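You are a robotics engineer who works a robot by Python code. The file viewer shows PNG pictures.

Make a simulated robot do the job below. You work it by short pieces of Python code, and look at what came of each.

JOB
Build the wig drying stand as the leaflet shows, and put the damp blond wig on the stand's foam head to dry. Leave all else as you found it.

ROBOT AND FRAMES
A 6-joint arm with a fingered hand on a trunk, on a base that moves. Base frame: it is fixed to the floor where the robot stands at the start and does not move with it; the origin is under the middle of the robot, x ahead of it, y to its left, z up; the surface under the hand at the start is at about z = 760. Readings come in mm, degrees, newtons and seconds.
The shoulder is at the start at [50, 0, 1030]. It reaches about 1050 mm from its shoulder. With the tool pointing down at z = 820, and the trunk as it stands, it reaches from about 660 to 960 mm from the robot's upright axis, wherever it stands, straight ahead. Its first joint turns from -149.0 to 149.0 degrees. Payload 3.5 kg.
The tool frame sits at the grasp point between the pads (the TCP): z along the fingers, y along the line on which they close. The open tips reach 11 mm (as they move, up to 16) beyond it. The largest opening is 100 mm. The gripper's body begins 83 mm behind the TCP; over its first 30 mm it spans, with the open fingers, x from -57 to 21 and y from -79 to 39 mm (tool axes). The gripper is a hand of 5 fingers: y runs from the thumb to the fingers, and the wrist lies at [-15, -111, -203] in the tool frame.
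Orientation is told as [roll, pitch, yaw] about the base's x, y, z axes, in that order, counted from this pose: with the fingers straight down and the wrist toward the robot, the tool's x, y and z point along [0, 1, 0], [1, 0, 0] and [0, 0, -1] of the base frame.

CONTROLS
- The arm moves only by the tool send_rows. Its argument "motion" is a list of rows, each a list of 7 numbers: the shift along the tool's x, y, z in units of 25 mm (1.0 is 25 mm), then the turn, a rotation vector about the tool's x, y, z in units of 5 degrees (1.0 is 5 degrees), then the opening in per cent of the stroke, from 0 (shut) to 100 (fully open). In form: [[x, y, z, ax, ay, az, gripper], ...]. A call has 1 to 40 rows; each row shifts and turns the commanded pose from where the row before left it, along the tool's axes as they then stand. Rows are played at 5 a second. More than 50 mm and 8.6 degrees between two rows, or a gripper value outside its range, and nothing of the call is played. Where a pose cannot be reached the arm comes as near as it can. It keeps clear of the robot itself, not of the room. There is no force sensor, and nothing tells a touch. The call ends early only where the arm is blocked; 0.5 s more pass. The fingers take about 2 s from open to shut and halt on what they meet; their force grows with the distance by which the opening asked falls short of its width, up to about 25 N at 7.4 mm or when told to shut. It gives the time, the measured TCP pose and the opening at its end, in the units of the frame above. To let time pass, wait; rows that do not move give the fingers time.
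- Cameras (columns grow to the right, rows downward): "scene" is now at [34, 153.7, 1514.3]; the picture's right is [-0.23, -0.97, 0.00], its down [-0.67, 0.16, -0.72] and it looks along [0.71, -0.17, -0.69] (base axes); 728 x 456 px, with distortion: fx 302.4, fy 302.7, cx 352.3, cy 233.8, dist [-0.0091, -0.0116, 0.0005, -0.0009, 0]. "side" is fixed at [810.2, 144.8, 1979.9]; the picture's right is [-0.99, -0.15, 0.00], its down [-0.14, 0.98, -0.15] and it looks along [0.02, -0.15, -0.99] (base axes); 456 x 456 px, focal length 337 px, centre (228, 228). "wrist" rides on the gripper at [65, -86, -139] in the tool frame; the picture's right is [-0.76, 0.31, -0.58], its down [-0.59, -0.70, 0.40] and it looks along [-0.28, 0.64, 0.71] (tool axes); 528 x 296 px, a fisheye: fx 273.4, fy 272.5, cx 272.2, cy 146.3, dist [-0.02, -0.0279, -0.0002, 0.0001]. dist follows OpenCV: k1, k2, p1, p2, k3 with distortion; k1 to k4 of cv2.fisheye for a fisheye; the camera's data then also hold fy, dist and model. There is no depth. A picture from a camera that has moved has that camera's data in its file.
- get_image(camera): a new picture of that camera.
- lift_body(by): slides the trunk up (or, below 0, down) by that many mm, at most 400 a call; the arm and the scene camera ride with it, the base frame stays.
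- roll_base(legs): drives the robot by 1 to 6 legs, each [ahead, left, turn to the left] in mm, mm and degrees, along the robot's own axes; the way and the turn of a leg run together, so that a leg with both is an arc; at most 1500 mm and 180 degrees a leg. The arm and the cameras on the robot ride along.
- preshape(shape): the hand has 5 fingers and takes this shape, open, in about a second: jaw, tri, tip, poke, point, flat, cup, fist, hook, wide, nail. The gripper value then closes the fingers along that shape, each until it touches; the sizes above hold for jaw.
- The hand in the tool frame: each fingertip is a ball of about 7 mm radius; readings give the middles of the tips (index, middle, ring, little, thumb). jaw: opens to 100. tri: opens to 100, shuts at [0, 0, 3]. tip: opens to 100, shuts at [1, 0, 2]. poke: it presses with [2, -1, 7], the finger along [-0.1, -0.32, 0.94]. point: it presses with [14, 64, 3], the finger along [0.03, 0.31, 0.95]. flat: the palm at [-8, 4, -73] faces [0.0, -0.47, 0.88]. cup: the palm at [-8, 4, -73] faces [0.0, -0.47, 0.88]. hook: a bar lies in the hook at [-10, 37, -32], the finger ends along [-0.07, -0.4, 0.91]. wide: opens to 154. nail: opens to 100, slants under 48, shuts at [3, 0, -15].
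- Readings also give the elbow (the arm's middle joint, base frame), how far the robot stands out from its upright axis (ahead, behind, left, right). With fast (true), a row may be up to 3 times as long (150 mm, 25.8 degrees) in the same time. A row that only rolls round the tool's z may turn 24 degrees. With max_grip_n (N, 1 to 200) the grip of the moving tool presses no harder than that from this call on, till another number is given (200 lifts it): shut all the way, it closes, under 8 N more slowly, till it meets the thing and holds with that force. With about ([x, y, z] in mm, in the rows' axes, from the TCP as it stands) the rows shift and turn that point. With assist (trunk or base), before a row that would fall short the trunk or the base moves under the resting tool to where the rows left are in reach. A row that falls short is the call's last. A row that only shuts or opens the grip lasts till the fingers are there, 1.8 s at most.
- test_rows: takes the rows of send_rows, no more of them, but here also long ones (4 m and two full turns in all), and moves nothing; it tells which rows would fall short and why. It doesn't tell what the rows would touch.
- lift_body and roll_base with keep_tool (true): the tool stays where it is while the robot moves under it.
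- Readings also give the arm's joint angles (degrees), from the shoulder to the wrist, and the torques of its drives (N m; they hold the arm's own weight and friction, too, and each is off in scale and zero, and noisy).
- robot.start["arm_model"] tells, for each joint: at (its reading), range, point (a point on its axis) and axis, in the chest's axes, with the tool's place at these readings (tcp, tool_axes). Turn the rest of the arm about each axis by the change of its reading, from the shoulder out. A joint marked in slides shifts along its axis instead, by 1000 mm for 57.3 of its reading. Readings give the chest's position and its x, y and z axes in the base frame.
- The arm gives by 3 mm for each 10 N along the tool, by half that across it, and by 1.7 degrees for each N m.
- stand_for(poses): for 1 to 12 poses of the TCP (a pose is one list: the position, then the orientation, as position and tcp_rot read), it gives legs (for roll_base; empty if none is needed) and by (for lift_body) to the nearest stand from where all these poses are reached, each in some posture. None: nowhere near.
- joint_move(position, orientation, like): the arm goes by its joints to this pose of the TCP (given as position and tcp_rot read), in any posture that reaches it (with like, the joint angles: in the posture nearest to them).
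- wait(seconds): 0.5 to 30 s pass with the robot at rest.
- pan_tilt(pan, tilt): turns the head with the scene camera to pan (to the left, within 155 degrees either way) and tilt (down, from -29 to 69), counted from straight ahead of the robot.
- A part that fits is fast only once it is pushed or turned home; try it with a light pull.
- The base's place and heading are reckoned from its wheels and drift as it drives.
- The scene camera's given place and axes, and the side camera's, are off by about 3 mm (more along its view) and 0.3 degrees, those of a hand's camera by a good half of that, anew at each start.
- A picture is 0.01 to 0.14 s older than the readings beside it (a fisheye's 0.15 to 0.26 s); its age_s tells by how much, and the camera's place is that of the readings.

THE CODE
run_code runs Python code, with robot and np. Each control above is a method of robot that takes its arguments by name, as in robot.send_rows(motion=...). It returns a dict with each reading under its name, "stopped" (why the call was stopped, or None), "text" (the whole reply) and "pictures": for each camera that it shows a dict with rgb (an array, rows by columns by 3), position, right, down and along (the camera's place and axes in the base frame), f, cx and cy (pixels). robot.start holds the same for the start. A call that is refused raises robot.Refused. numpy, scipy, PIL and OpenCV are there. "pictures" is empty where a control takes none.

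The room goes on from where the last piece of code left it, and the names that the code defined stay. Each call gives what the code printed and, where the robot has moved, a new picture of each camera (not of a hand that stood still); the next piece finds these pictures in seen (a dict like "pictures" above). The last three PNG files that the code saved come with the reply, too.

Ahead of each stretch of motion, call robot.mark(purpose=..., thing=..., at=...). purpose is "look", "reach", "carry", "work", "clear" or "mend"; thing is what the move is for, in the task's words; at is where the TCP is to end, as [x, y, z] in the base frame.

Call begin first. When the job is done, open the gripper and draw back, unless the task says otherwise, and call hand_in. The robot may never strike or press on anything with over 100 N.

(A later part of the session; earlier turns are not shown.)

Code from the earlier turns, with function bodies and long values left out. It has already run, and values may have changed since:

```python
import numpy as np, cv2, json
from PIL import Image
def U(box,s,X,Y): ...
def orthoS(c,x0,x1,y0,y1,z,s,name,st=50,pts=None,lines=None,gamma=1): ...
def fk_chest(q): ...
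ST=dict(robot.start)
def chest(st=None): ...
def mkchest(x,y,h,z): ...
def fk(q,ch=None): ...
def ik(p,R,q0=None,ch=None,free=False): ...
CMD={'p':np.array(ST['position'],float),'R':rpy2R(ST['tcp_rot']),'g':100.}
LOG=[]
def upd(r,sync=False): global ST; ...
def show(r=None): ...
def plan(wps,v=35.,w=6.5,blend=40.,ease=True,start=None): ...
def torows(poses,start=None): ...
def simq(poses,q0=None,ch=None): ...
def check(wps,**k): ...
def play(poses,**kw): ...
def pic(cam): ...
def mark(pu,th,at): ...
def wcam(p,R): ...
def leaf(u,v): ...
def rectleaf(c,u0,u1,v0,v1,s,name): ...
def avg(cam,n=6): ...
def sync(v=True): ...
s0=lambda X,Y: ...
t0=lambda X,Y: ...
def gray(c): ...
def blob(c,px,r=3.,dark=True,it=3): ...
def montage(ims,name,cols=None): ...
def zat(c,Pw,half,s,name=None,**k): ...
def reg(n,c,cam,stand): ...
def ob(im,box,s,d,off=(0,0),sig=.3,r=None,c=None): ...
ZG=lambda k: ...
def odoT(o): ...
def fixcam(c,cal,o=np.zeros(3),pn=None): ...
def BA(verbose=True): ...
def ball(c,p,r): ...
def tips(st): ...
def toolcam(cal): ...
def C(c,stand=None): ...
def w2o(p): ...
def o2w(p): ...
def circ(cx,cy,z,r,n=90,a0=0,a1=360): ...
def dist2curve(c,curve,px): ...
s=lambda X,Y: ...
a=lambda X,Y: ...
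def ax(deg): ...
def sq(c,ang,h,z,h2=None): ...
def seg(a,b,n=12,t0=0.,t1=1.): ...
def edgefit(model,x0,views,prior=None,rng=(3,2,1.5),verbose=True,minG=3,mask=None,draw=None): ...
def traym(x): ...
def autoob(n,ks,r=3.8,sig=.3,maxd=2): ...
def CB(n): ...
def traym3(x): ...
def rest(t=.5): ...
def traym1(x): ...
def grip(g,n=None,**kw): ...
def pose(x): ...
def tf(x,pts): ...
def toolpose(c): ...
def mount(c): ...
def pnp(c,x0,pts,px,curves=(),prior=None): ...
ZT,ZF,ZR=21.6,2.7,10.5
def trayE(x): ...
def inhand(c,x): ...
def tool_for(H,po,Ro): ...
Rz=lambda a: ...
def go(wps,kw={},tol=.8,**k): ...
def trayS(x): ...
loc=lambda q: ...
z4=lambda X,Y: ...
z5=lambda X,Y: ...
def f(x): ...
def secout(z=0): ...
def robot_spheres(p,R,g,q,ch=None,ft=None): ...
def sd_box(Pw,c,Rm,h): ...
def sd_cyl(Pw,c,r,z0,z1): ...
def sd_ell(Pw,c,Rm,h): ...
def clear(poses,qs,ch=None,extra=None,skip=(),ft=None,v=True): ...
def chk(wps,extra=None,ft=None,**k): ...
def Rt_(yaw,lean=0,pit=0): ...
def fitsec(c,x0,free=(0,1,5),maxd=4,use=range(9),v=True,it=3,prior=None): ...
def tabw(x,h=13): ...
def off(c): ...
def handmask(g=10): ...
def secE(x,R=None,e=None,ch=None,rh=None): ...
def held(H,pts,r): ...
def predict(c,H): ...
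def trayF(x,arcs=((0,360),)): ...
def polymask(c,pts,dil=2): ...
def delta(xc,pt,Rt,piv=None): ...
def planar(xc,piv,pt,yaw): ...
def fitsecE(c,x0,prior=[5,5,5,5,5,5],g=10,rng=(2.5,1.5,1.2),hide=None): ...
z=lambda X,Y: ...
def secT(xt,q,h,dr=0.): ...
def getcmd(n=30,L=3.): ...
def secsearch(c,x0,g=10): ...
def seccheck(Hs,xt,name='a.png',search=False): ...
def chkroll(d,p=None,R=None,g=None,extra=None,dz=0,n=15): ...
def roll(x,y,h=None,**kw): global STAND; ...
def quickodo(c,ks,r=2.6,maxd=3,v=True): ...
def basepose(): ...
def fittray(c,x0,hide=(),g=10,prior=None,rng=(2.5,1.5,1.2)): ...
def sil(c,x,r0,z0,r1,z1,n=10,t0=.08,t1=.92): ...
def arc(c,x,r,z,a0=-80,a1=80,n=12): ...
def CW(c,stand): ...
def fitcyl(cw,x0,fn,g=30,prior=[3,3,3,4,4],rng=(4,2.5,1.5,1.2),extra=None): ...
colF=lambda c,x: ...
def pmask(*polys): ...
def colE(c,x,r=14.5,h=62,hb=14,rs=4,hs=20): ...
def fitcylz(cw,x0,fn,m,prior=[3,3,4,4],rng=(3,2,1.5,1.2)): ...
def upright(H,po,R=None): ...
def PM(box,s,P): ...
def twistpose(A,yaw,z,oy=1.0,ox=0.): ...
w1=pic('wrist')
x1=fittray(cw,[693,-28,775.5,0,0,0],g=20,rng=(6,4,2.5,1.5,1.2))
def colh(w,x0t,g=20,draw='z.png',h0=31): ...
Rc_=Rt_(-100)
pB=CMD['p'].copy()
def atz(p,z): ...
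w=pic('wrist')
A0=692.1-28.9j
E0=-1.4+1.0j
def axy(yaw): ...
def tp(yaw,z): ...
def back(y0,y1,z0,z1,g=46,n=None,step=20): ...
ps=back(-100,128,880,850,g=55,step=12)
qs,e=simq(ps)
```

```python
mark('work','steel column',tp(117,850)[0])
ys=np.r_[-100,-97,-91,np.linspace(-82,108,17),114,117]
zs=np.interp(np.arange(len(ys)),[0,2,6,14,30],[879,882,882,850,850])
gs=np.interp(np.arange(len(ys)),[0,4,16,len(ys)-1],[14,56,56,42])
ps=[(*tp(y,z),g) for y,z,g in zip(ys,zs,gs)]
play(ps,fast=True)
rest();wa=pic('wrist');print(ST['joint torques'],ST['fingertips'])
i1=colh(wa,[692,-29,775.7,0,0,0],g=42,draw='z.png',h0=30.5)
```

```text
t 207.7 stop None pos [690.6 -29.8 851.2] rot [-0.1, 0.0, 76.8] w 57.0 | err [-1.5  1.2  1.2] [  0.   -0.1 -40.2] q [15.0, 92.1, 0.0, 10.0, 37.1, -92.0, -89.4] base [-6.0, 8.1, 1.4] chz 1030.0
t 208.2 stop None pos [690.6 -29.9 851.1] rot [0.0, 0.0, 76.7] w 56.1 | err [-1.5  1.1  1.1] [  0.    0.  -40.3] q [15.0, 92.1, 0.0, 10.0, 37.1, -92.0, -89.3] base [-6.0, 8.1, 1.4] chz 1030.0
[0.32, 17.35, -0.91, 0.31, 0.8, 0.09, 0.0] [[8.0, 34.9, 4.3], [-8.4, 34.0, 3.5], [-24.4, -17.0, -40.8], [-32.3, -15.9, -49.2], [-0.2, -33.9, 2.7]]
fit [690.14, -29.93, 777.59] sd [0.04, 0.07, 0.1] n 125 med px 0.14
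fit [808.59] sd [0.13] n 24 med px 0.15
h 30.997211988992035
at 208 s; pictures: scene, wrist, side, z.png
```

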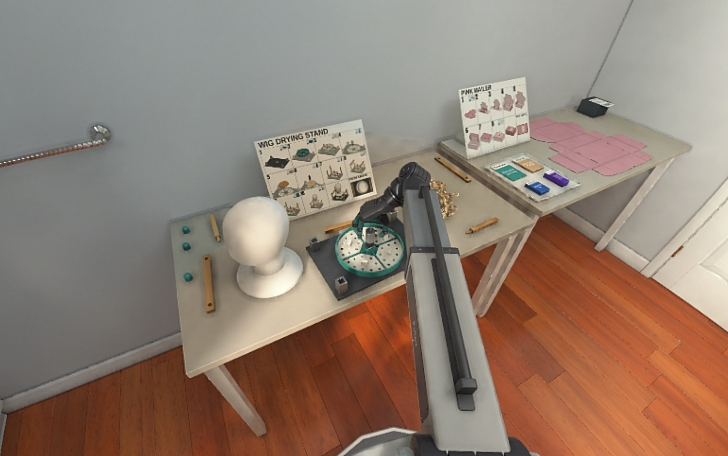

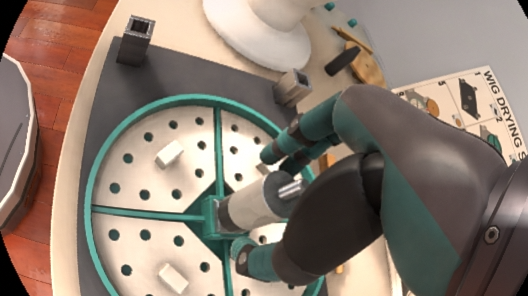

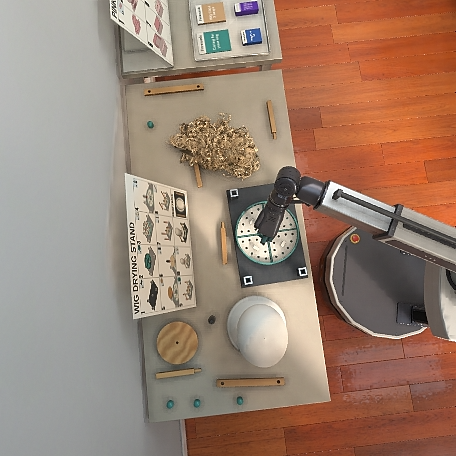

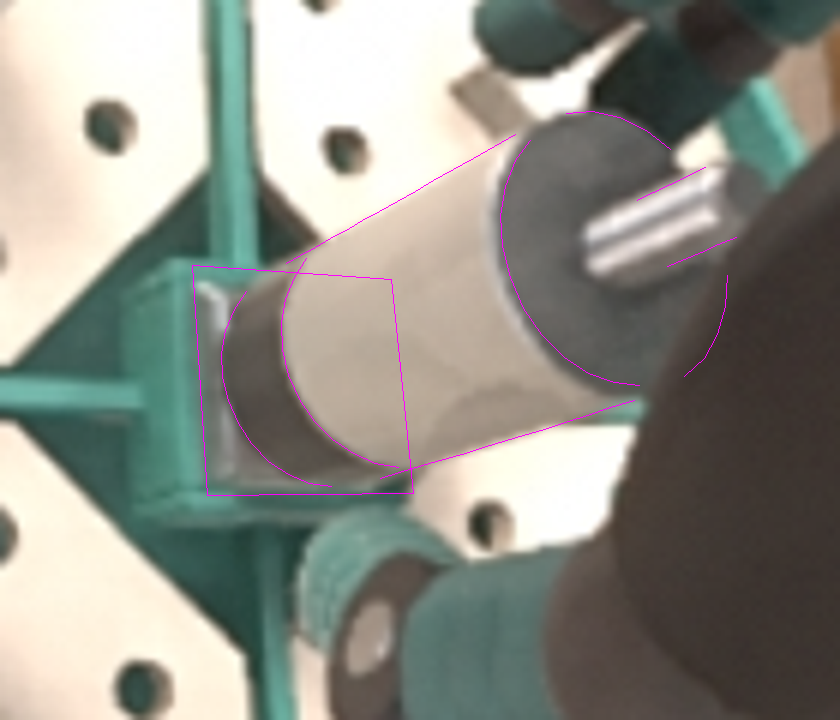

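```python
print({k:v for k,v in LOG[-2].items() if k not in('fingertips','chest axes')})
sync()
r=robot.test_rows(motion=[[0,0,0,0,0,-1.0,56]]*9);print(r['text'])
```

```text
{'stopped': None, 'time_s': 207.7, 'position': [690.6, -29.8, 851.2], 'tcp_rot': [-0.1, 0.0, 76.8], 'gripper_width': 57.0, 'shape': 'tri', 'joint angles': [15.0, 92.1, 0.0, 10.0, 37.1, -92.0, -89.4], 'joint torques': [0.55, 16.89, -0.89, 0.38, 0.83, 0.0, 0.02], 'elbow': [582.2, -117.6, 1051.6], 'out of reach, approached as far as the arm can': "row 18 (row 18: the arm would meet the robot's body; short by 0.0 mm and 7.0 degrees)", "joints allow a turn about the tool's z of": [200.0, 0.0], 'trunk travel left (down, up)': [-525.0, 185.0], 'robot x, y, heading': [-6.0, 8.1, 1.4], 'stands out': [761.0, 311.0, 310.0, 310.0], 'chest position': [-7.5, 13.1, 1030.0], 'head pan, tilt': [-13.2, 43.6]}
cmd [690.6 -30.6 849.6] [-0.1 -0.1 76.9] shift [-1.5  0.5 -0.4] meas-cmd [-0.   0.7  1.5] [-0.   0.1 -0.2]
would fall short: row 1, 2, 3, 4, 5, 6, 7, 8, 9 (row 1: the arm would meet the robot's body; short by 0.0 mm and 5.0 degrees; another posture of the arm reaches the last pose; with assist the robot looks for a place from which the rows are in reach)
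fingertips at the last pose, as now bent (base frame): [[666.0, -6.0, 846.0], [680.0, 3.0, 846.0], [720.0, -32.0, 891.0], [727.0, -27.0, 899.0], [709.0, -59.0, 847.0]]
at 208 s; pictures: scene, wrist, side
```

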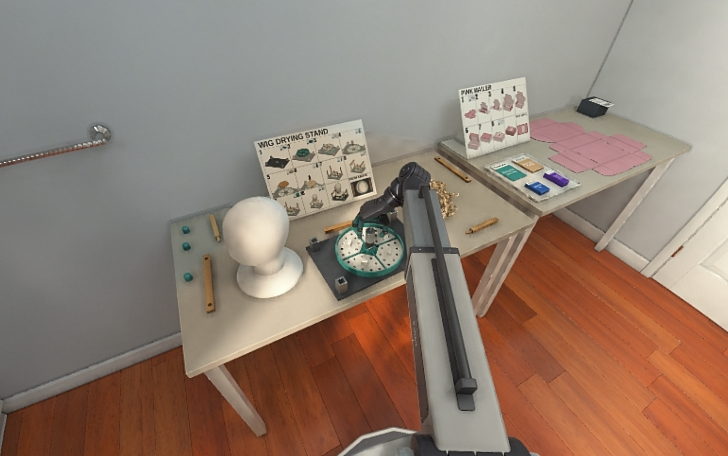

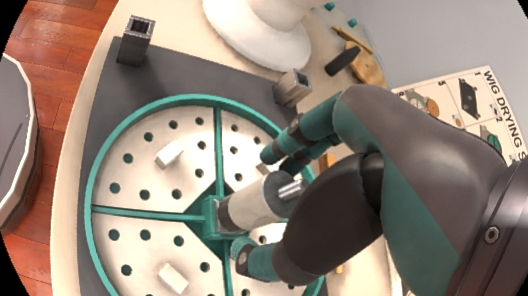

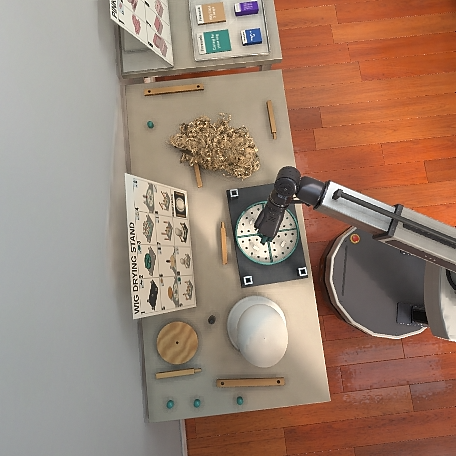

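```python
mark('work','steel column',tp(-100,847)[0])
grip(0,25)
ys=np.r_[74,np.linspace(67,-93,20),-98,-100]
zs=np.interp(np.arange(len(ys)),[0,3,len(ys)-1],[849,848,846.5])
play([(*tp(y,z),0) for y,z in zip(ys,zs)])
rest();wb=pic('wrist');print(ST['joint torques'],ST['fingertips'])
i0=colh(w1,x1,g=20,draw=None,h0=30.5);i1=colh(wb,x1,g=20,draw=None,h0=29)
im=Image.new('RGB',(i0.width*2,i0.height));im.paste(i0,(0,0));im.paste(i1,(i0.width,0));im.save('z.png')
```

```text
t 210.1 stop None pos [690.2 -30.6 850. ] rot [0.0, 0.0, 76.7] w 23.6 | err [-0.4 -0.   0.4] [-0.   0.1 -0.2] q [15.0, 92.0, 0.0, 10.0, 37.0, -92.0, -89.3] base [-6.0, 8.1, 1.4] chz 1029.9
tips [[7.8, 18.3, 4.2], [-9.2, 19.4, 2.5], [-24.4, -18.2, -43.1], [-32.7, -17.3, -50.3], [-0.1, -17.3, 3.1]]
t 215.1 stop None pos [695.6 -26.3 849. ] rot [0.0, -0.4, -100.0] w 19.0 | err [2.2 0.9 2.5] [-0.4  0.1  0. ] q [-5.0, 91.9, 0.0, 10.3, -36.5, -101.2, 101.8] base [-6.0, 8.0, 1.4] chz 1030.0
t 215.6 stop None pos [695.6 -26.2 849. ] rot [-0.1, -0.4, -100.0] w 19.0 | err [2.2 1.  2.5] [-0.4  0.2 -0. ] q [-5.0, 91.9, 0.0, 10.3, -36.5, -101.3, 101.8] base [-5.9, 8.1, 1.4] chz 1030.0
[-0.87, 14.43, -0.89, -3.66, 0.2, -0.96, -0.18] [[8.9, 16.6, 2.8], [-7.9, 19.9, 4.5], [-23.6, -19.3, -55.4], [-31.6, -16.8, -63.2], [-0.5, -17.3, 2.6]]
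fit [693.76, -28.6, 775.87] sd [0.04, 0.07, 0.09] n 123 med px 0.12
fit [807.06] sd [0.15] n 22 med px 0.21
h 31.186903643052915
fit [693.33, -28.49, 775.64] sd [0.04, 0.07, 0.09] n 120 med px 0.12
fit [805.57] sd [0.16] n 21 med px 0.34
h 29.928834349515682
at 216 s; pictures: scene, wrist, side, z.png
```

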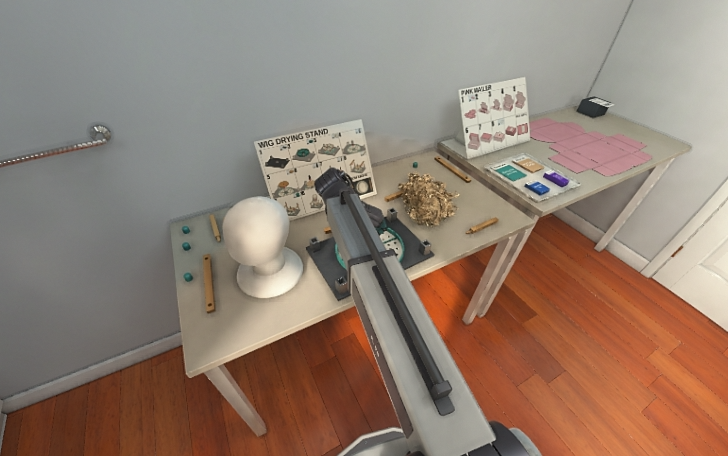

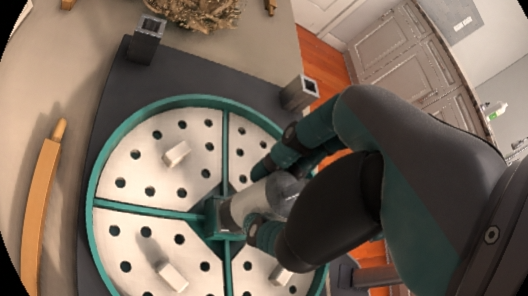

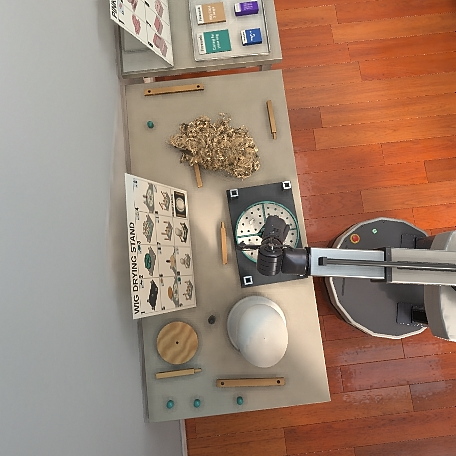

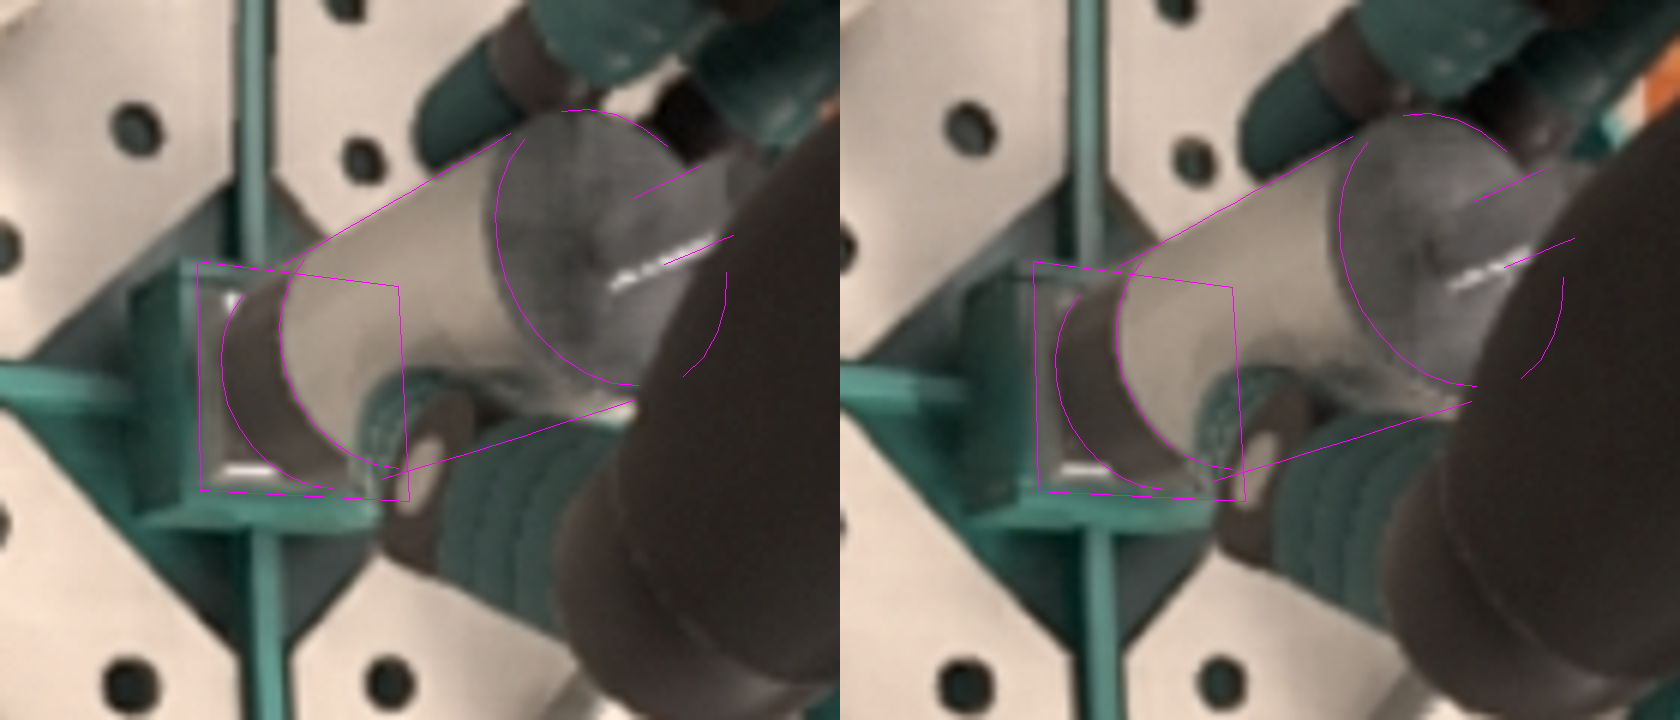

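```python
A0=692.7-28.6j;E0=-1.9+1.3j
print([axy(y).round(1) for y in (76,22,-100,-120)])
def ret(y0,y1,z0,z1,gopen=50,gend=38):
    """open and swing back"""
    ys=np.r_[y0,y0,y0,y0+3,np.linspace(y0+12,y1-10,int(np.ceil((y1-y0-22)/13.))+1),y1-3,y1]
    zs=np.linspace(z0,z1,len(ys));gs=np.interp(np.arange(len(ys)),[0,2,len(ys)-5,len(ys)-1],[34,gopen,gopen,gend])
    return [(*tp(y,z),g) for y,z,g in zip(ys,zs,gs)]
play([(*tp(y,846.8),0) for y in (-104,-111,-117,-120)]+ret(-120,75,848,849),fast=True)
rest();wa2=pic('wrist');print(ST['joint torques'],ST['fingertips'])
i0=colh(wa,[690.3,-30,777,0,0,0],g=50,draw=None,h0=30.5);i1=colh(wa2,[690.3,-30,777,0,0,0],g=42,draw=None,h0=29.5)
im=Image.new('RGB',(i0.width*2,i0.height));im.paste(i0,(0,0));im.paste(i1,(i0.width,0));im.save('z.png')
```

```text
[array([691. , -30.1,   0. ]), array([690.5, -28.1,   0. ]), array([694.3, -27. ,   0. ]), array([694.8, -27.6,   0. ])]
t 221.8 stop None pos [692.1 -30.4 847.1] rot [-0.2, 0.2, 74.8] w 39.2 | err [ 1.3  0.2 -1.9] [-0.2 -0.1 -0.2] q [15.0, 91.9, 0.0, 9.9, 36.8, -90.5, -87.9] base [-6.0, 8.1, 1.4] chz 1030.0
t 222.3 stop None pos [692.  -30.4 847. ] rot [-0.1, 0.2, 74.8] w 39.2 | err [ 1.2  0.2 -2. ] [-0.2 -0.  -0.2] q [15.0, 91.9, 0.0, 9.9, 36.8, -90.6, -87.8] base [-6.0, 8.1, 1.4] chz 1030.0
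[0.37, 17.35, -0.85, 0.29, 0.8, 0.12, 0.0] [[8.7, 25.8, 4.3], [-9.2, 26.1, 4.0], [-23.7, -16.7, -41.0], [-33.8, -15.5, -48.0], [-0.5, -26.5, 3.3]]
fit [690.15, -29.94, 777.62] sd [0.04, 0.07, 0.11] n 123 med px 0.15
fit [808.6] sd [0.13] n 24 med px 0.15
h 30.970971018095725
fit [690.17, -30.61, 776.19] sd [0.04, 0.08, 0.12] n 125 med px 0.14
fit [806.67] sd [0.14] n 23 med px 0.18
h 30.480676419279007
at 222 s; pictures: scene, wrist, side, z.png
```

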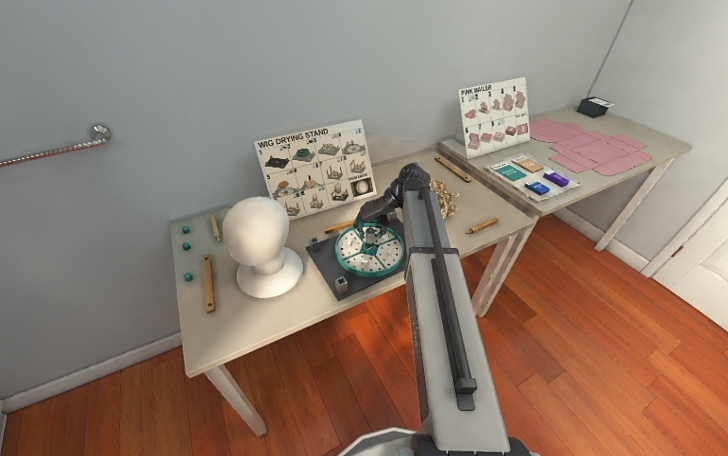

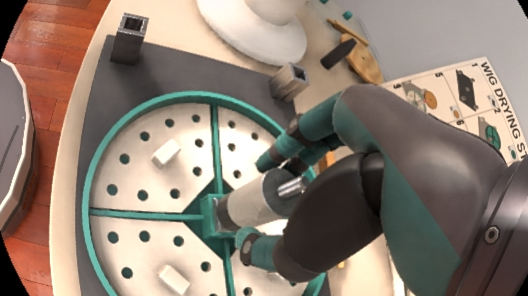

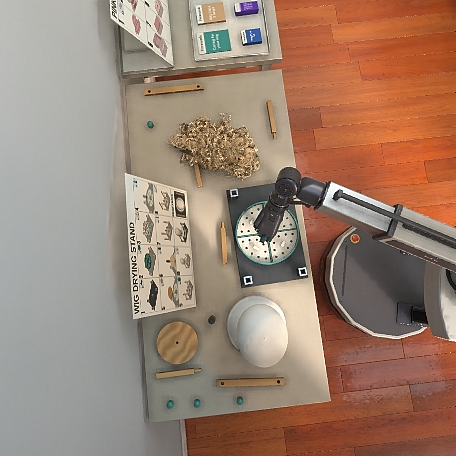

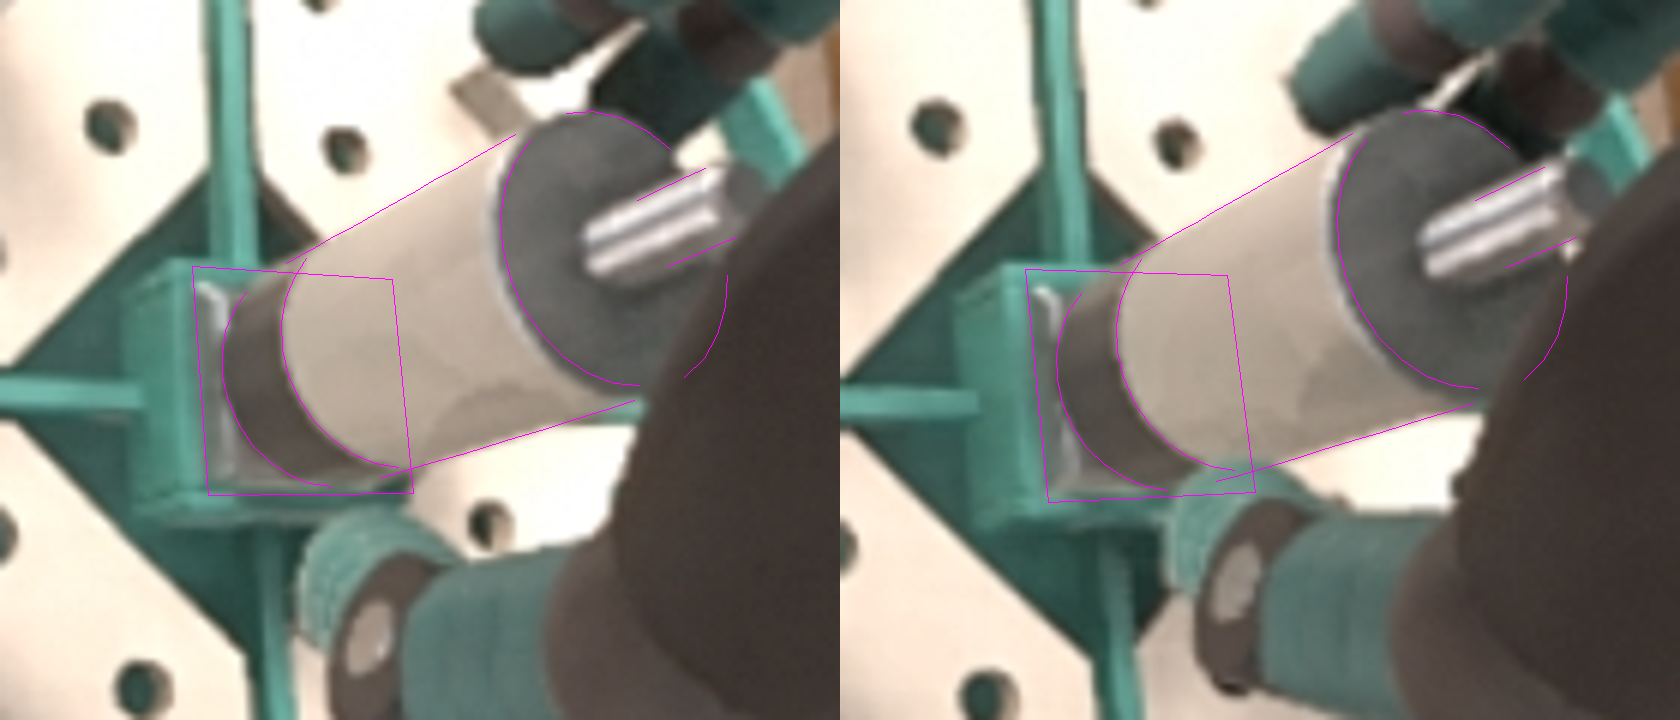

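```python
def twist(y0,y1,z0,z1,step=11.):
    ys=np.r_[y0-3,np.linspace(y0-10,y1+10,int(np.ceil((y0-y1-20)/step))+1),y1+3,y1]
    zs=np.interp(np.arange(len(ys)),[0,2,len(ys)-1],[z0,z0-.7,z1])
    return [(*tp(y,z),0) for y,z in zip(ys,zs)]
mark('work','steel column',tp(-120,846)[0])
grip(0,25)
play(twist(75,-120,847.8,846),fast=True);print(ST['joint torques'],ST['fingertips'])
grip(56)
r=robot.lift_body(by=180,keep_tool=True);upd(r);show(r);sync()
for sgn in (1,-1):
    r=robot.test_rows(motion=[[0,0,0,0,0,sgn*1.6,56]]*(12 if sgn>0 else 38));print(r['text'][:500])
wb2=pic('wrist');i1=colh(wb2,x1,g=56,draw='z.png',h0=29.3)
```

```text
t 223.6 stop None pos [691.9 -30.5 846.7] rot [-0.1, 0.2, 74.8] w 25.7 | err [ 1.1  0.1 -2.3] [-0.2 -0.  -0.2] q [15.0, 91.8, 0.0, 9.9, 36.8, -90.6, -87.8] base [-6.0, 8.1, 1.4] chz 1030.0
tips [[9.1, 19.3, 2.9], [-8.7, 18.9, 4.3], [-23.9, -17.2, -43.6], [-33.0, -15.8, -51.0], [0.0, -18.1, 2.3]]
t 228.0 stop None pos [694.2 -25.7 847.3] rot [0.1, -0.3, -120.1] w 20.6 | err [-0.8  1.5  1.3] [-0.3  0.1 -0.1] q [-4.1, 91.5, 0.0, 12.4, -32.1, -111.7, 118.6] base [-6.0, 8.1, 1.4] chz 1030.2
[-1.75, 17.16, -0.81, 7.82, 0.3, 1.66, 0.08] [[7.5, 21.1, 3.2], [-7.9, 19.4, 4.1], [-22.6, -18.3, -55.1], [-31.8, -16.6, -62.5], [-0.4, -16.2, 2.0]]
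t 229.9 stop None pos [695.4 -26.1 845.2] rot [0.0, 0.0, -120.0] w 56.6 | err [ 0.4  1.1 -0.8] [0. 0. 0.] q [-4.0, 91.5, 0.0, 12.5, -31.9, -111.6, 118.5] base [-6.0, 8.1, 1.4] chz 1029.8
tips [[7.3, 35.1, 3.7], [-8.5, 35.4, 3.9], [-23.0, -17.2, -41.1], [-32.8, -16.7, -49.1], [-0.3, -36.3, 3.5]]
t 233.1 stop None pos [696.4 -23.8 844.7] rot [0.0, 0.0, -120.0] w 56.7 | err [ 1.4  3.4 -1.3] [0. 0. 0.] q [-4.0, 77.0, 0.0, 13.6, -29.8, -99.1, 126.3] base [-6.0, 8.1, 1.4] chz 1208.4
cmd [696.3 -26.1 845.2] [  -0.1   -0.1 -120. ] shift [ 1.2  1.1 -0.8] meas-cmd [ 0.1  2.3 -0.5] [ 0.1 -0.1 -0. ]
would fall short: row 8, 9, 10, 11, 12 (row 8: joint 5, 6 at its end (1 is at the shoulder); short by 1.0 mm and 8.0 degrees; another posture of the arm reaches the last pose; with assist the robot looks for a place from which the rows are in reach)
fingertips at the last pose, as now bent (base frame): [[663.0, -12.0, 841.0], [673.0, 2.0, 841.0], [724.0, -17.0, 886.0], [729.0, -9.0, 894.0], [725.0, -47.0, 842.0]]
would fall short: row 37, 38 (row 37: joint 5, 6 at its end (1 is at the shoulder); short by 1.0 mm and 6.0 degrees; no clear posture reaches the last pose from here; it does with the base 71.0 mm ahead and 71.0 to the left; it does with the tool turned by [11.0, -10.0, 0.0] degrees about the base axes; with assist the robot looks for a place from which the rows are in reach)
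fingertips at the last pose, as now bent (base frame): [[662.0, -36.0, 841.0], [661.0, -19.0, 841.0], [712.0, -2.0, 886.0
fit [692.31, -26.99, 775.31] sd [0.04, 0.08, 0.11] n 122 med px 0.14
fit [804.51] sd [0.15] n 24 med px 0.29
h 29.201978225024618
at 233 s; pictures: scene, wrist, side, z.png
```

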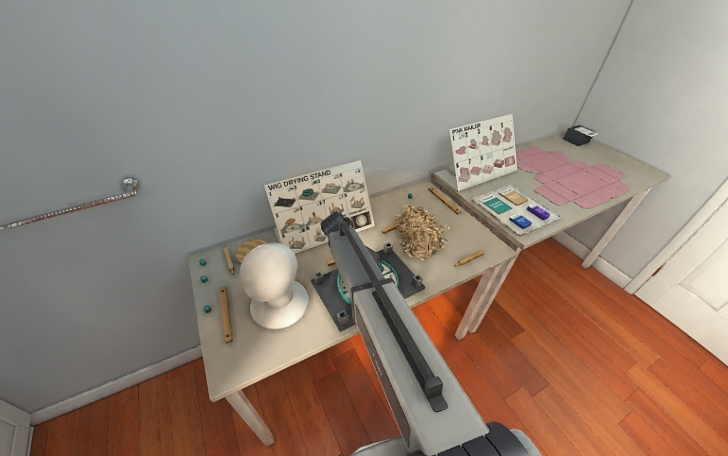

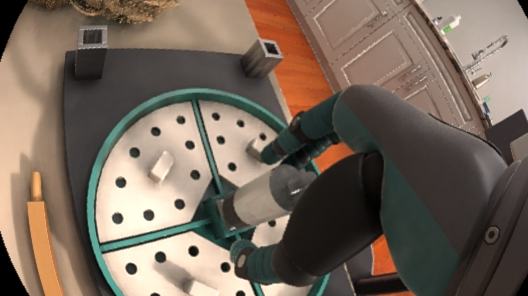

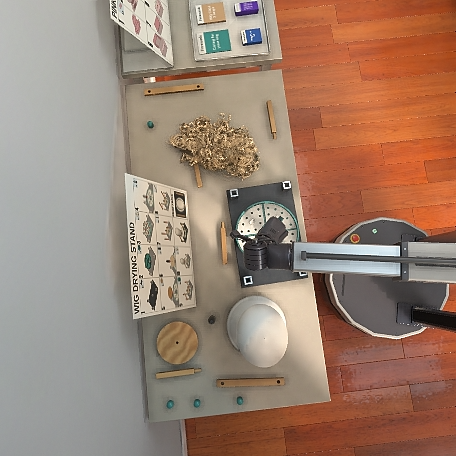

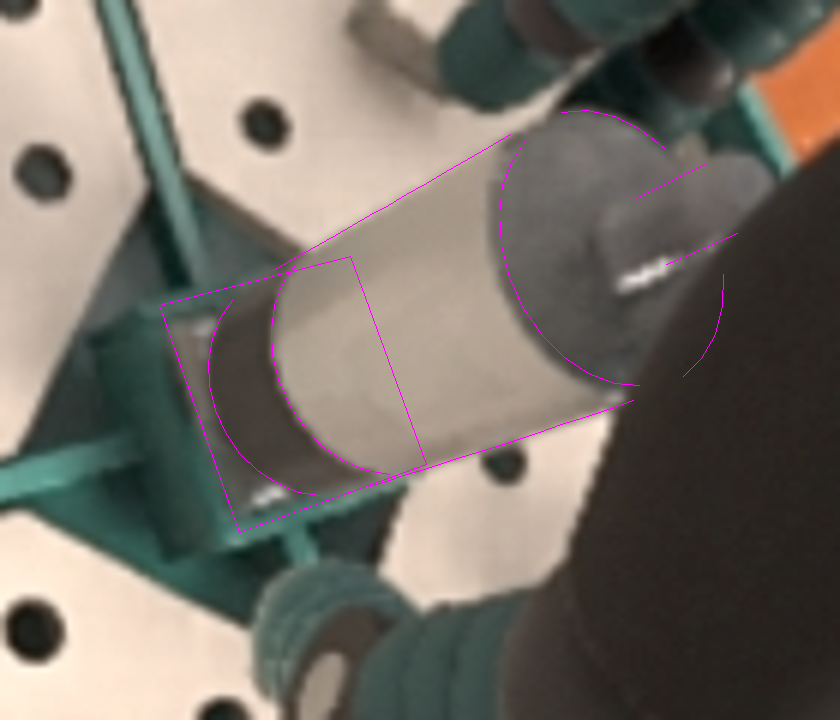

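```python
def axis_from(w,x0,g=50):
    cw=C(w);x_=fittray(cw,x0,g=g,rng=(6,4,2.5,1.5,1.2));p,R=toolpose(w)
    d=x_[:3]-p;return x_,d
x_,d=axis_from(wb2,x1,56);print('axis - TCP (picture)',d,'->',np.array(ST['position'])+d,'cmd',CMD['p']+d)
v=(np.array(ST['position'])+d);A0=v[0]+1j*v[1]-E0*np.exp(1j*np.radians(-120));print(A0)
ps=ret(-120,165,845,846,gopen=54,gend=40)[3:]
qs,e=simq(ps);print(e.max(),qs[-1]);clear(ps,qs,skip=('stud',))
t=robot.test_rows(motion=torows(ps));print(t['text'][:300])
```

```text
fit [692.31, -26.99, 775.31] sd [0.04, 0.08, 0.11] n 122 med px 0.14
axis - TCP (picture) [ -3.   -2.7 -68.3] -> [693.4 -26.5 776.4] cmd [693.3 -28.8 776.9]
(691.3283534468413-27.506964767323066j)
2.0505703513932846e-10 [   5.6   78.2    0.    17.1    7.  -114.5 -168.6]
clear {}
every row is in reach
fingertips at the last pose, as now bent (base frame): [[658.0, -28.0, 841.0], [662.0, -12.0, 841.0], [716.0, -12.0, 886.0], [718.0, -2.0, 894.0], [728.0, -39.0, 842.0]]
at 233 s; pictures: scene, wrist, side
```

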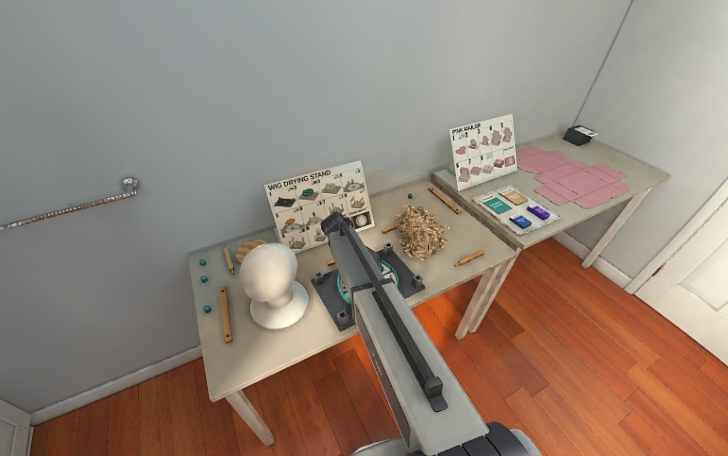

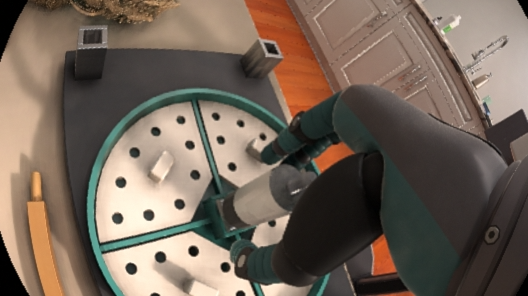

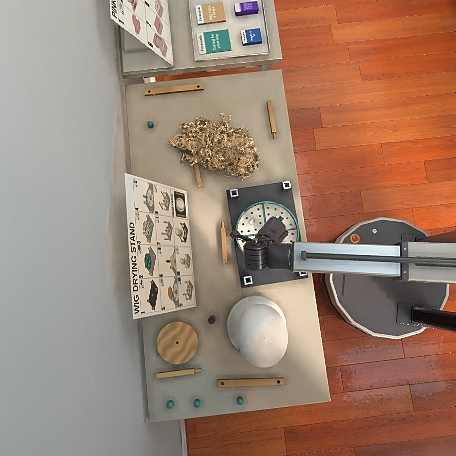

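```python
A0=691.3-28.3j
mark('work','steel column',tp(165,846)[0])
ps=ret(-120,165,845,846,gopen=54,gend=40)[3:]
play(ps,fast=True)
rest();wa3=pic('wrist');print(ST['joint torques'],ST['fingertips'])
x_,d=axis_from(wa3,[692,-28,775.5,0,0,0],42);print('axis - TCP (picture)',d,'->',np.array(ST['position'])+d,'model',axy(165))
i1=colh(wa3,x_,g=42,draw='z.png',h0=29.3)
```

```text
t 238.5 stop None pos [694.4 -30.3 845.4] rot [-0.1, 0.1, 164.8] w 39.4 | err [ 1.1 -0.1 -0.6] [ 0.1 -0.1 -0.2] q [5.7, 78.1, 0.0, 17.2, 7.2, -114.3, -168.5] base [-6.0, 8.1, 1.4] chz 1208.3
t 239.0 stop None pos [693.9 -30.8 845.3] rot [0.0, 0.1, 164.7] w 39.4 | err [ 0.6 -0.6 -0.7] [-0.  -0.1 -0.3] q [5.7, 78.1, 0.0, 17.2, 7.2, -114.3, -168.5] base [-6.0, 8.1, 1.4] chz 1208.3
[0.4, 19.2, -0.87, -6.11, 0.13, -0.69, 0.0] [[9.0, 27.7, 4.4], [-9.2, 27.4, 4.3], [-24.2, -17.6, -40.9], [-32.8, -16.7, -49.1], [-0.2, -27.5, 3.2]]
fit [692.05, -31.32, 774.9] sd [0.08, 0.04, 0.12] n 118 med px 0.16
axis - TCP (picture) [ -1.1   0.2 -68.5] -> [692.8 -30.6 776.8] model [692.8 -30.    0. ]
fit [692.05, -31.32, 774.89] sd [0.08, 0.04, 0.12] n 118 med px 0.16
fit [804.4] sd [0.15] n 24 med px 0.31
h 29.508924676106517
at 239 s; pictures: scene, wrist, side, z.png
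```

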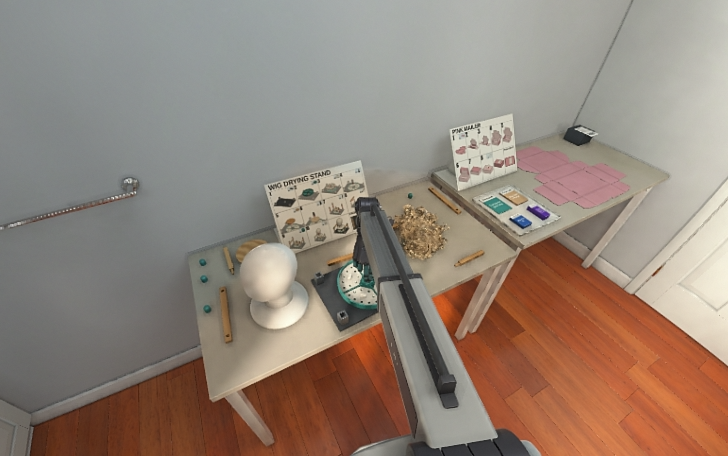

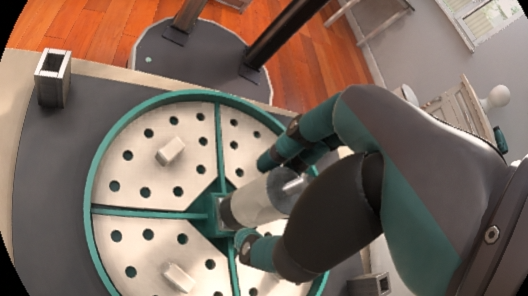

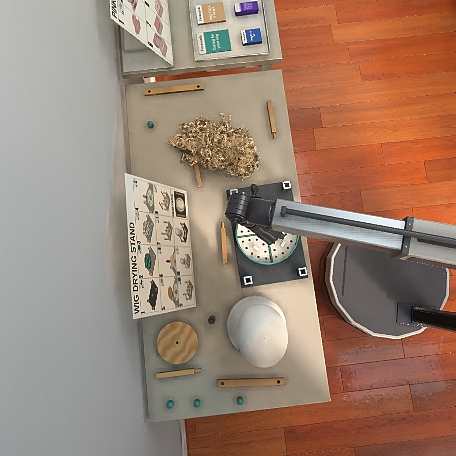

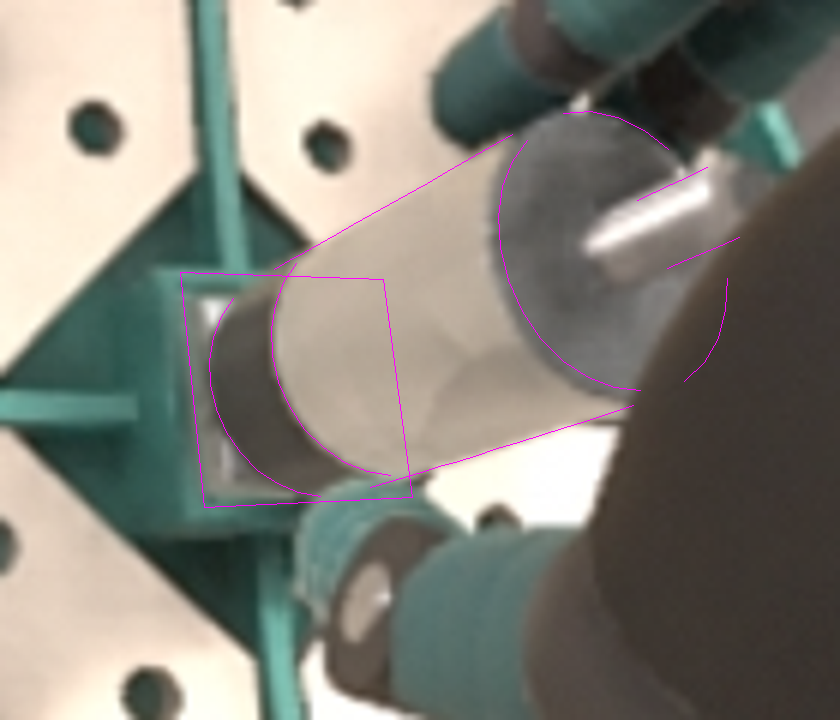

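```python
def stroke(y0,y1,z,h0,yb=165,n=25,dz=1.3):
    mark('work','steel column',tp(y1,z-2)[0])
    grip(0,n)
    r=play(twist(y0,y1,z-.7,z-1.5-dz,step=12),fast=True);print(ST['joint torques'],ST['fingertips'])
    if r['stopped'] or abs(ST['tcp_rot'][2]-y1)>3: print('short!');return
    play(ret(y1,yb,z-dz,z-dz,gopen=52,gend=40),fast=True)
    rest();w=pic('wrist')
    x_,d=axis_from(w,[692,-30,775.5,0,0,0],42);print('axis',np.array(ST['position'])+d,'model',axy(yb))
    colh(w,x_,g=42,draw='z.png',h0=h0);return w
wa4=stroke(165,-172,846,28.3)
```

```text
t 240.7 stop None pos [694.  -31.8 843.6] rot [0.0, 0.0, 164.7] w 19.9 | err [ 0.7 -1.6 -2.4] [ 0.   0.  -0.3] q [5.7, 78.0, 0.0, 17.2, 7.2, -114.4, -168.4] base [-6.0, 8.1, 1.4] chz 1208.3
tips [[8.3, 18.1, 3.8], [-9.2, 19.2, 4.2], [-22.9, -19.0, -47.3], [-32.3, -18.4, -56.1], [-0.4, -17.1, 1.5]]
t 247.4 stop None pos [694.4 -29.3 842.5] rot [-0.1, 0.1, -172.2] w 17.5 | err [ 0.5 -0.  -0.7] [ 0.1 -0.1 -0.2] q [2.3, 77.9, 0.0, 16.9, -5.8, -114.4, 170.5] base [-6.0, 8.1, 1.4] chz 1208.3
[-0.7, 20.01, -0.89, -3.74, 0.24, -0.1, -0.13] [[11.0, 15.7, 4.1], [-8.5, 19.0, 3.5], [-22.6, -20.3, -55.0], [-32.0, -16.9, -62.6], [-1.1, -17.0, 1.6]]
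t 255.3 stop None pos [693.2 -29.7 844.2] rot [-0.1, 0.0, 165.1] w 37.4 | err [-0.1  0.5 -0.5] [ 0.1 -0.   0.1] q [5.6, 77.9, 0.0, 17.2, 7.0, -114.3, -168.7] base [-6.0, 8.1, 1.4] chz 1208.3
t 255.8 stop None pos [693.2 -29.6 844.2] rot [0.0, 0.0, 165.0] w 40.2 | err [-0.1  0.6 -0.5] [0. 0. 0.] q [5.6, 77.9, 0.0, 17.2, 7.1, -114.3, -168.6] base [-6.0, 8.1, 1.4] chz 1208.3
fit [691.65, -30.33, 774.0] sd [0.21, 0.05, 0.25] n 97 med px 0.13
axis [692.2 -30.5 776.4] model [692.8 -30.    0. ]
fit [691.64, -30.33, 773.99] sd [0.21, 0.05, 0.25] n 97 med px 0.14
fit [802.23] sd [0.19] n 24 med px 0.51
h 28.238485437404847
at 256 s; pictures: scene, wrist, side, z.png
```

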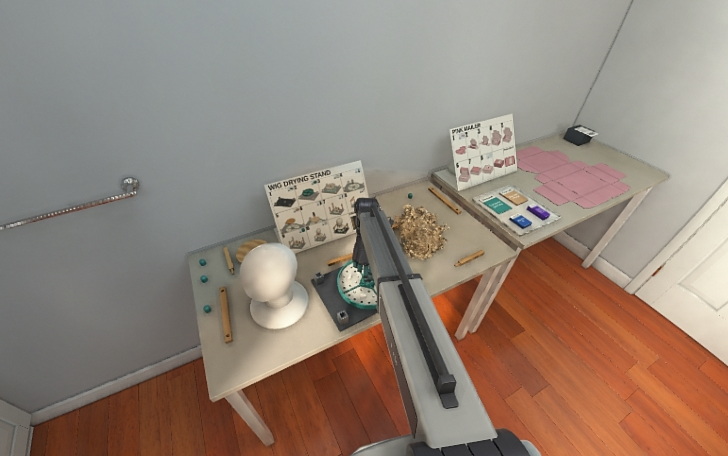

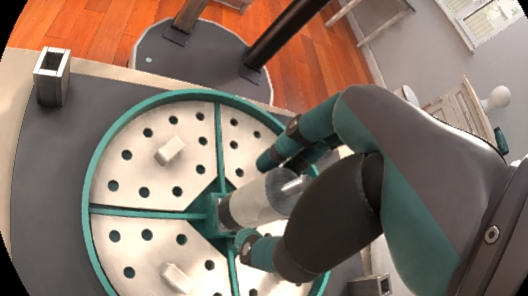

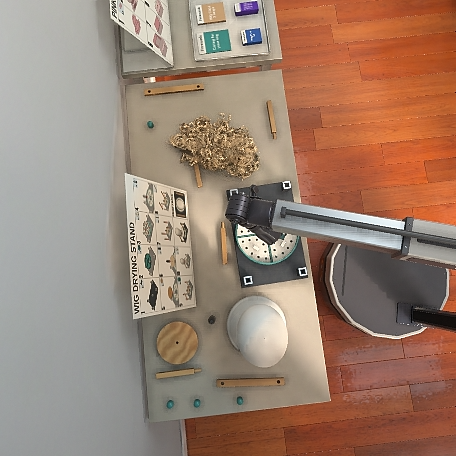

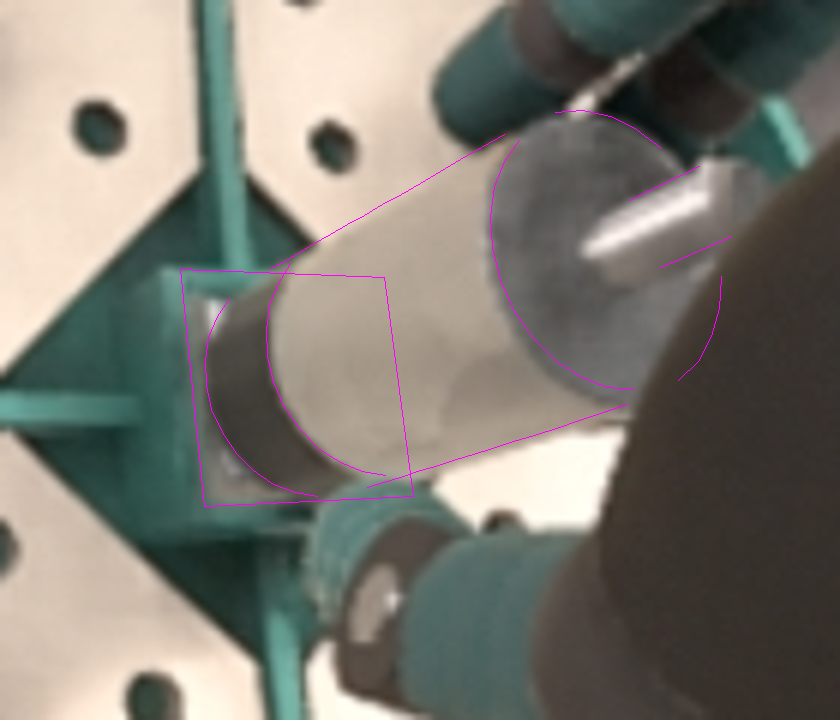

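```python
def fittray2(c,x0,g=42,rng=(5,3,2,1.5,1.2),hide=()):
    m=handmask(g)
    for h in hide:m|=polymask(c,h)
    x0=np.array(x0,float);cl=pose(x0)[1].T@(np.array(c['position'])-pose(x0)[0])
    E=[(circ(0,0,ZT,112.7,120),0),(circ(0,0,ZT,108.1,120),0)]
    for k in range(4):
        Q=Rz(90*k).T;cq=Q@cl
        E+=[(seg([30,1.5*s,ZR],[100,1.5*s,ZR],14)@Q,0) for s in (1,-1) if cq[1]*s<10]
    y=edgefit(lambda y:[[(tf([*y[:3],0,0,y[3]],p),pl) for p,pl in E]],[*x0[:3],x0[5]],[c],mask=[m],prior=[4,4,3,5],rng=rng)
    return np.r_[y[:3],0,0,y[3]]
a3=fittray2(C(wa3),[692,-31,775,0,0,17.5]);a4=fittray2(C(wa4),a3)
wa5=stroke(165,-172,844.7,27)
a5=fittray2(C(wa5),a4)
if abs(a5[5]-a4[5])<1.5:
    wa6=stroke(165,-172,843.4,25.7);a6=fittray2(C(wa6),a5)
```

```text
fit [692.08, -31.36, 774.79, 15.25] sd [0.08, 0.04, 0.12, 0.09] n 126 med px 0.13
fit [692.41, -30.28, 774.92, 15.13] sd [0.08, 0.04, 0.11, 0.09] n 126 med px 0.13
t 257.3 stop None pos [693.1 -29.5 844.3] rot [0.0, 0.0, 165.0] w 21.8 | err [-0.2  0.7 -0.4] [0. 0. 0.] q [5.6, 77.9, 0.0, 17.2, 7.1, -114.3, -168.5] base [-6.0, 8.1, 1.4] chz 1208.3
tips [[10.0, 16.6, 4.3], [-9.1, 17.8, 3.3], [-24.3, -18.0, -44.9], [-32.0, -17.2, -54.4], [0.2, -17.8, 1.7]]
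t 264.0 stop None pos [694.2 -27.7 842.7] rot [0.1, 0.0, -172.2] w 18.4 | err [0.3 1.6 0.8] [-0.1 -0.  -0.2] q [2.2, 77.8, 0.0, 17.0, -5.8, -114.4, 170.6] base [-6.0, 8.1, 1.4] chz 1208.3
[0.41, 19.93, -0.87, -3.46, -0.11, -0.01, -0.03] [[11.2, 17.2, 4.5], [-8.3, 18.2, 3.3], [-23.1, -18.6, -55.2], [-32.7, -17.2, -62.0], [-0.3, -16.2, 1.9]]
t 271.8 stop None pos [693.1 -30.4 842.3] rot [-0.3, 0.0, 164.9] w 39.5 | err [-0.2 -0.2 -1.1] [ 0.3 -0.1 -0.1] q [5.7, 77.9, 0.0, 17.2, 7.2, -114.2, -168.5] base [-6.0, 8.1, 1.4] chz 1208.3
t 272.3 stop None pos [693.1 -30.2 842.4] rot [-0.1, 0.0, 164.6] w 38.9 | err [-0.2 -0.  -1. ] [ 0.1 -0.  -0.4] q [5.7, 77.9, 0.0, 17.2, 7.3, -114.2, -168.4] base [-6.0, 8.1, 1.4] chz 1208.3
fit [692.45, -30.02, 776.51] sd [0.23, 0.05, 0.27] n 95 med px 0.14
axis [690.8 -30.6 775. ] model [692.8 -30.    0. ]
fit [692.42, -30.03, 776.47] sd [0.23, 0.05, 0.27] n 97 med px 0.14
fit [803.35] sd [0.21] n 22 med px 0.54
h 26.871349719619047
fit [693.33, -30.03, 777.51, 15.12] sd [0.08, 0.04, 0.11, 0.09] n 125 med px 0.13
t 273.8 stop None pos [693.2 -29.8 842. ] rot [-0.2, 0.0, 164.6] w 17.3 | err [-0.1  0.4 -1.4] [ 0.2 -0.1 -0.4] q [5.7, 77.9, 0.0, 17.2, 7.3, -114.2, -168.4] base [-6.0, 8.1, 1.4] chz 1208.3
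tips [[10.5, 16.8, 4.3], [-8.8, 17.9, 4.3], [-22.9, -18.3, -47.0], [-30.3, -18.5, -56.1], [-0.4, -16.4, 2.0]]
t 280.5 stop None pos [692.1 -37.  843.2] rot [-0.3, -0.5, -172.3] w 4.8 | err [-1.8 -7.7  2.6] [ 0.2  0.5 -0.3] q [2.7, 77.7, 0.0, 17.0, -6.1, -114.7, 169.9] base [-6.1, 8.0, 1.3] chz 1208.8
[-13.69, 21.46, -0.89, 1.12, 4.62, 1.11, -0.58] [[7.5, 9.0, 2.2], [-10.3, 17.6, 6.3], [-22.7, -20.3, -54.9], [-31.7, -17.2, -62.7], [11.7, 1.1, -2.6]]
t 289.2 stop None pos [694.5 -30.1 841.2] rot [-0.1, 0.1, 165.0] w 39.9 | err [ 1.2  0.1 -0.9] [ 0.1 -0.1  0. ] q [5.7, 77.9, 0.0, 17.2, 7.0, -114.2, -168.8] base [-6.0, 8.1, 1.4] chz 1209.3
t 289.8 stop None pos [694.3 -29.6 841.1] rot [-0.1, 0.1, 165.0] w 39.8 | err [ 1.   0.6 -1. ] [ 0.1 -0.1  0. ] q [5.6, 77.9, 0.0, 17.2, 7.0, -114.2, -168.7] base [-6.0, 8.1, 1.4] chz 1209.3
fit [688.61, -29.64, 766.24] sd [0.13, 0.07, 0.19] n 84 med px 0.36
axis [689.1 -30.  766.7] model [692.8 -30.    0. ]
fit [688.6, -29.64, 766.23] sd [0.13, 0.07, 0.19] n 84 med px 0.36
fit [791.61] sd [0.3] n 12 med px 0.54
h 25.379971779629273
fit [693.28, -28.28, 775.06, 14.93] sd [0.08, 0.04, 0.11, 0.08] n 125 med px 0.15
at 290 s; pictures: scene, wrist, side, z.png
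```

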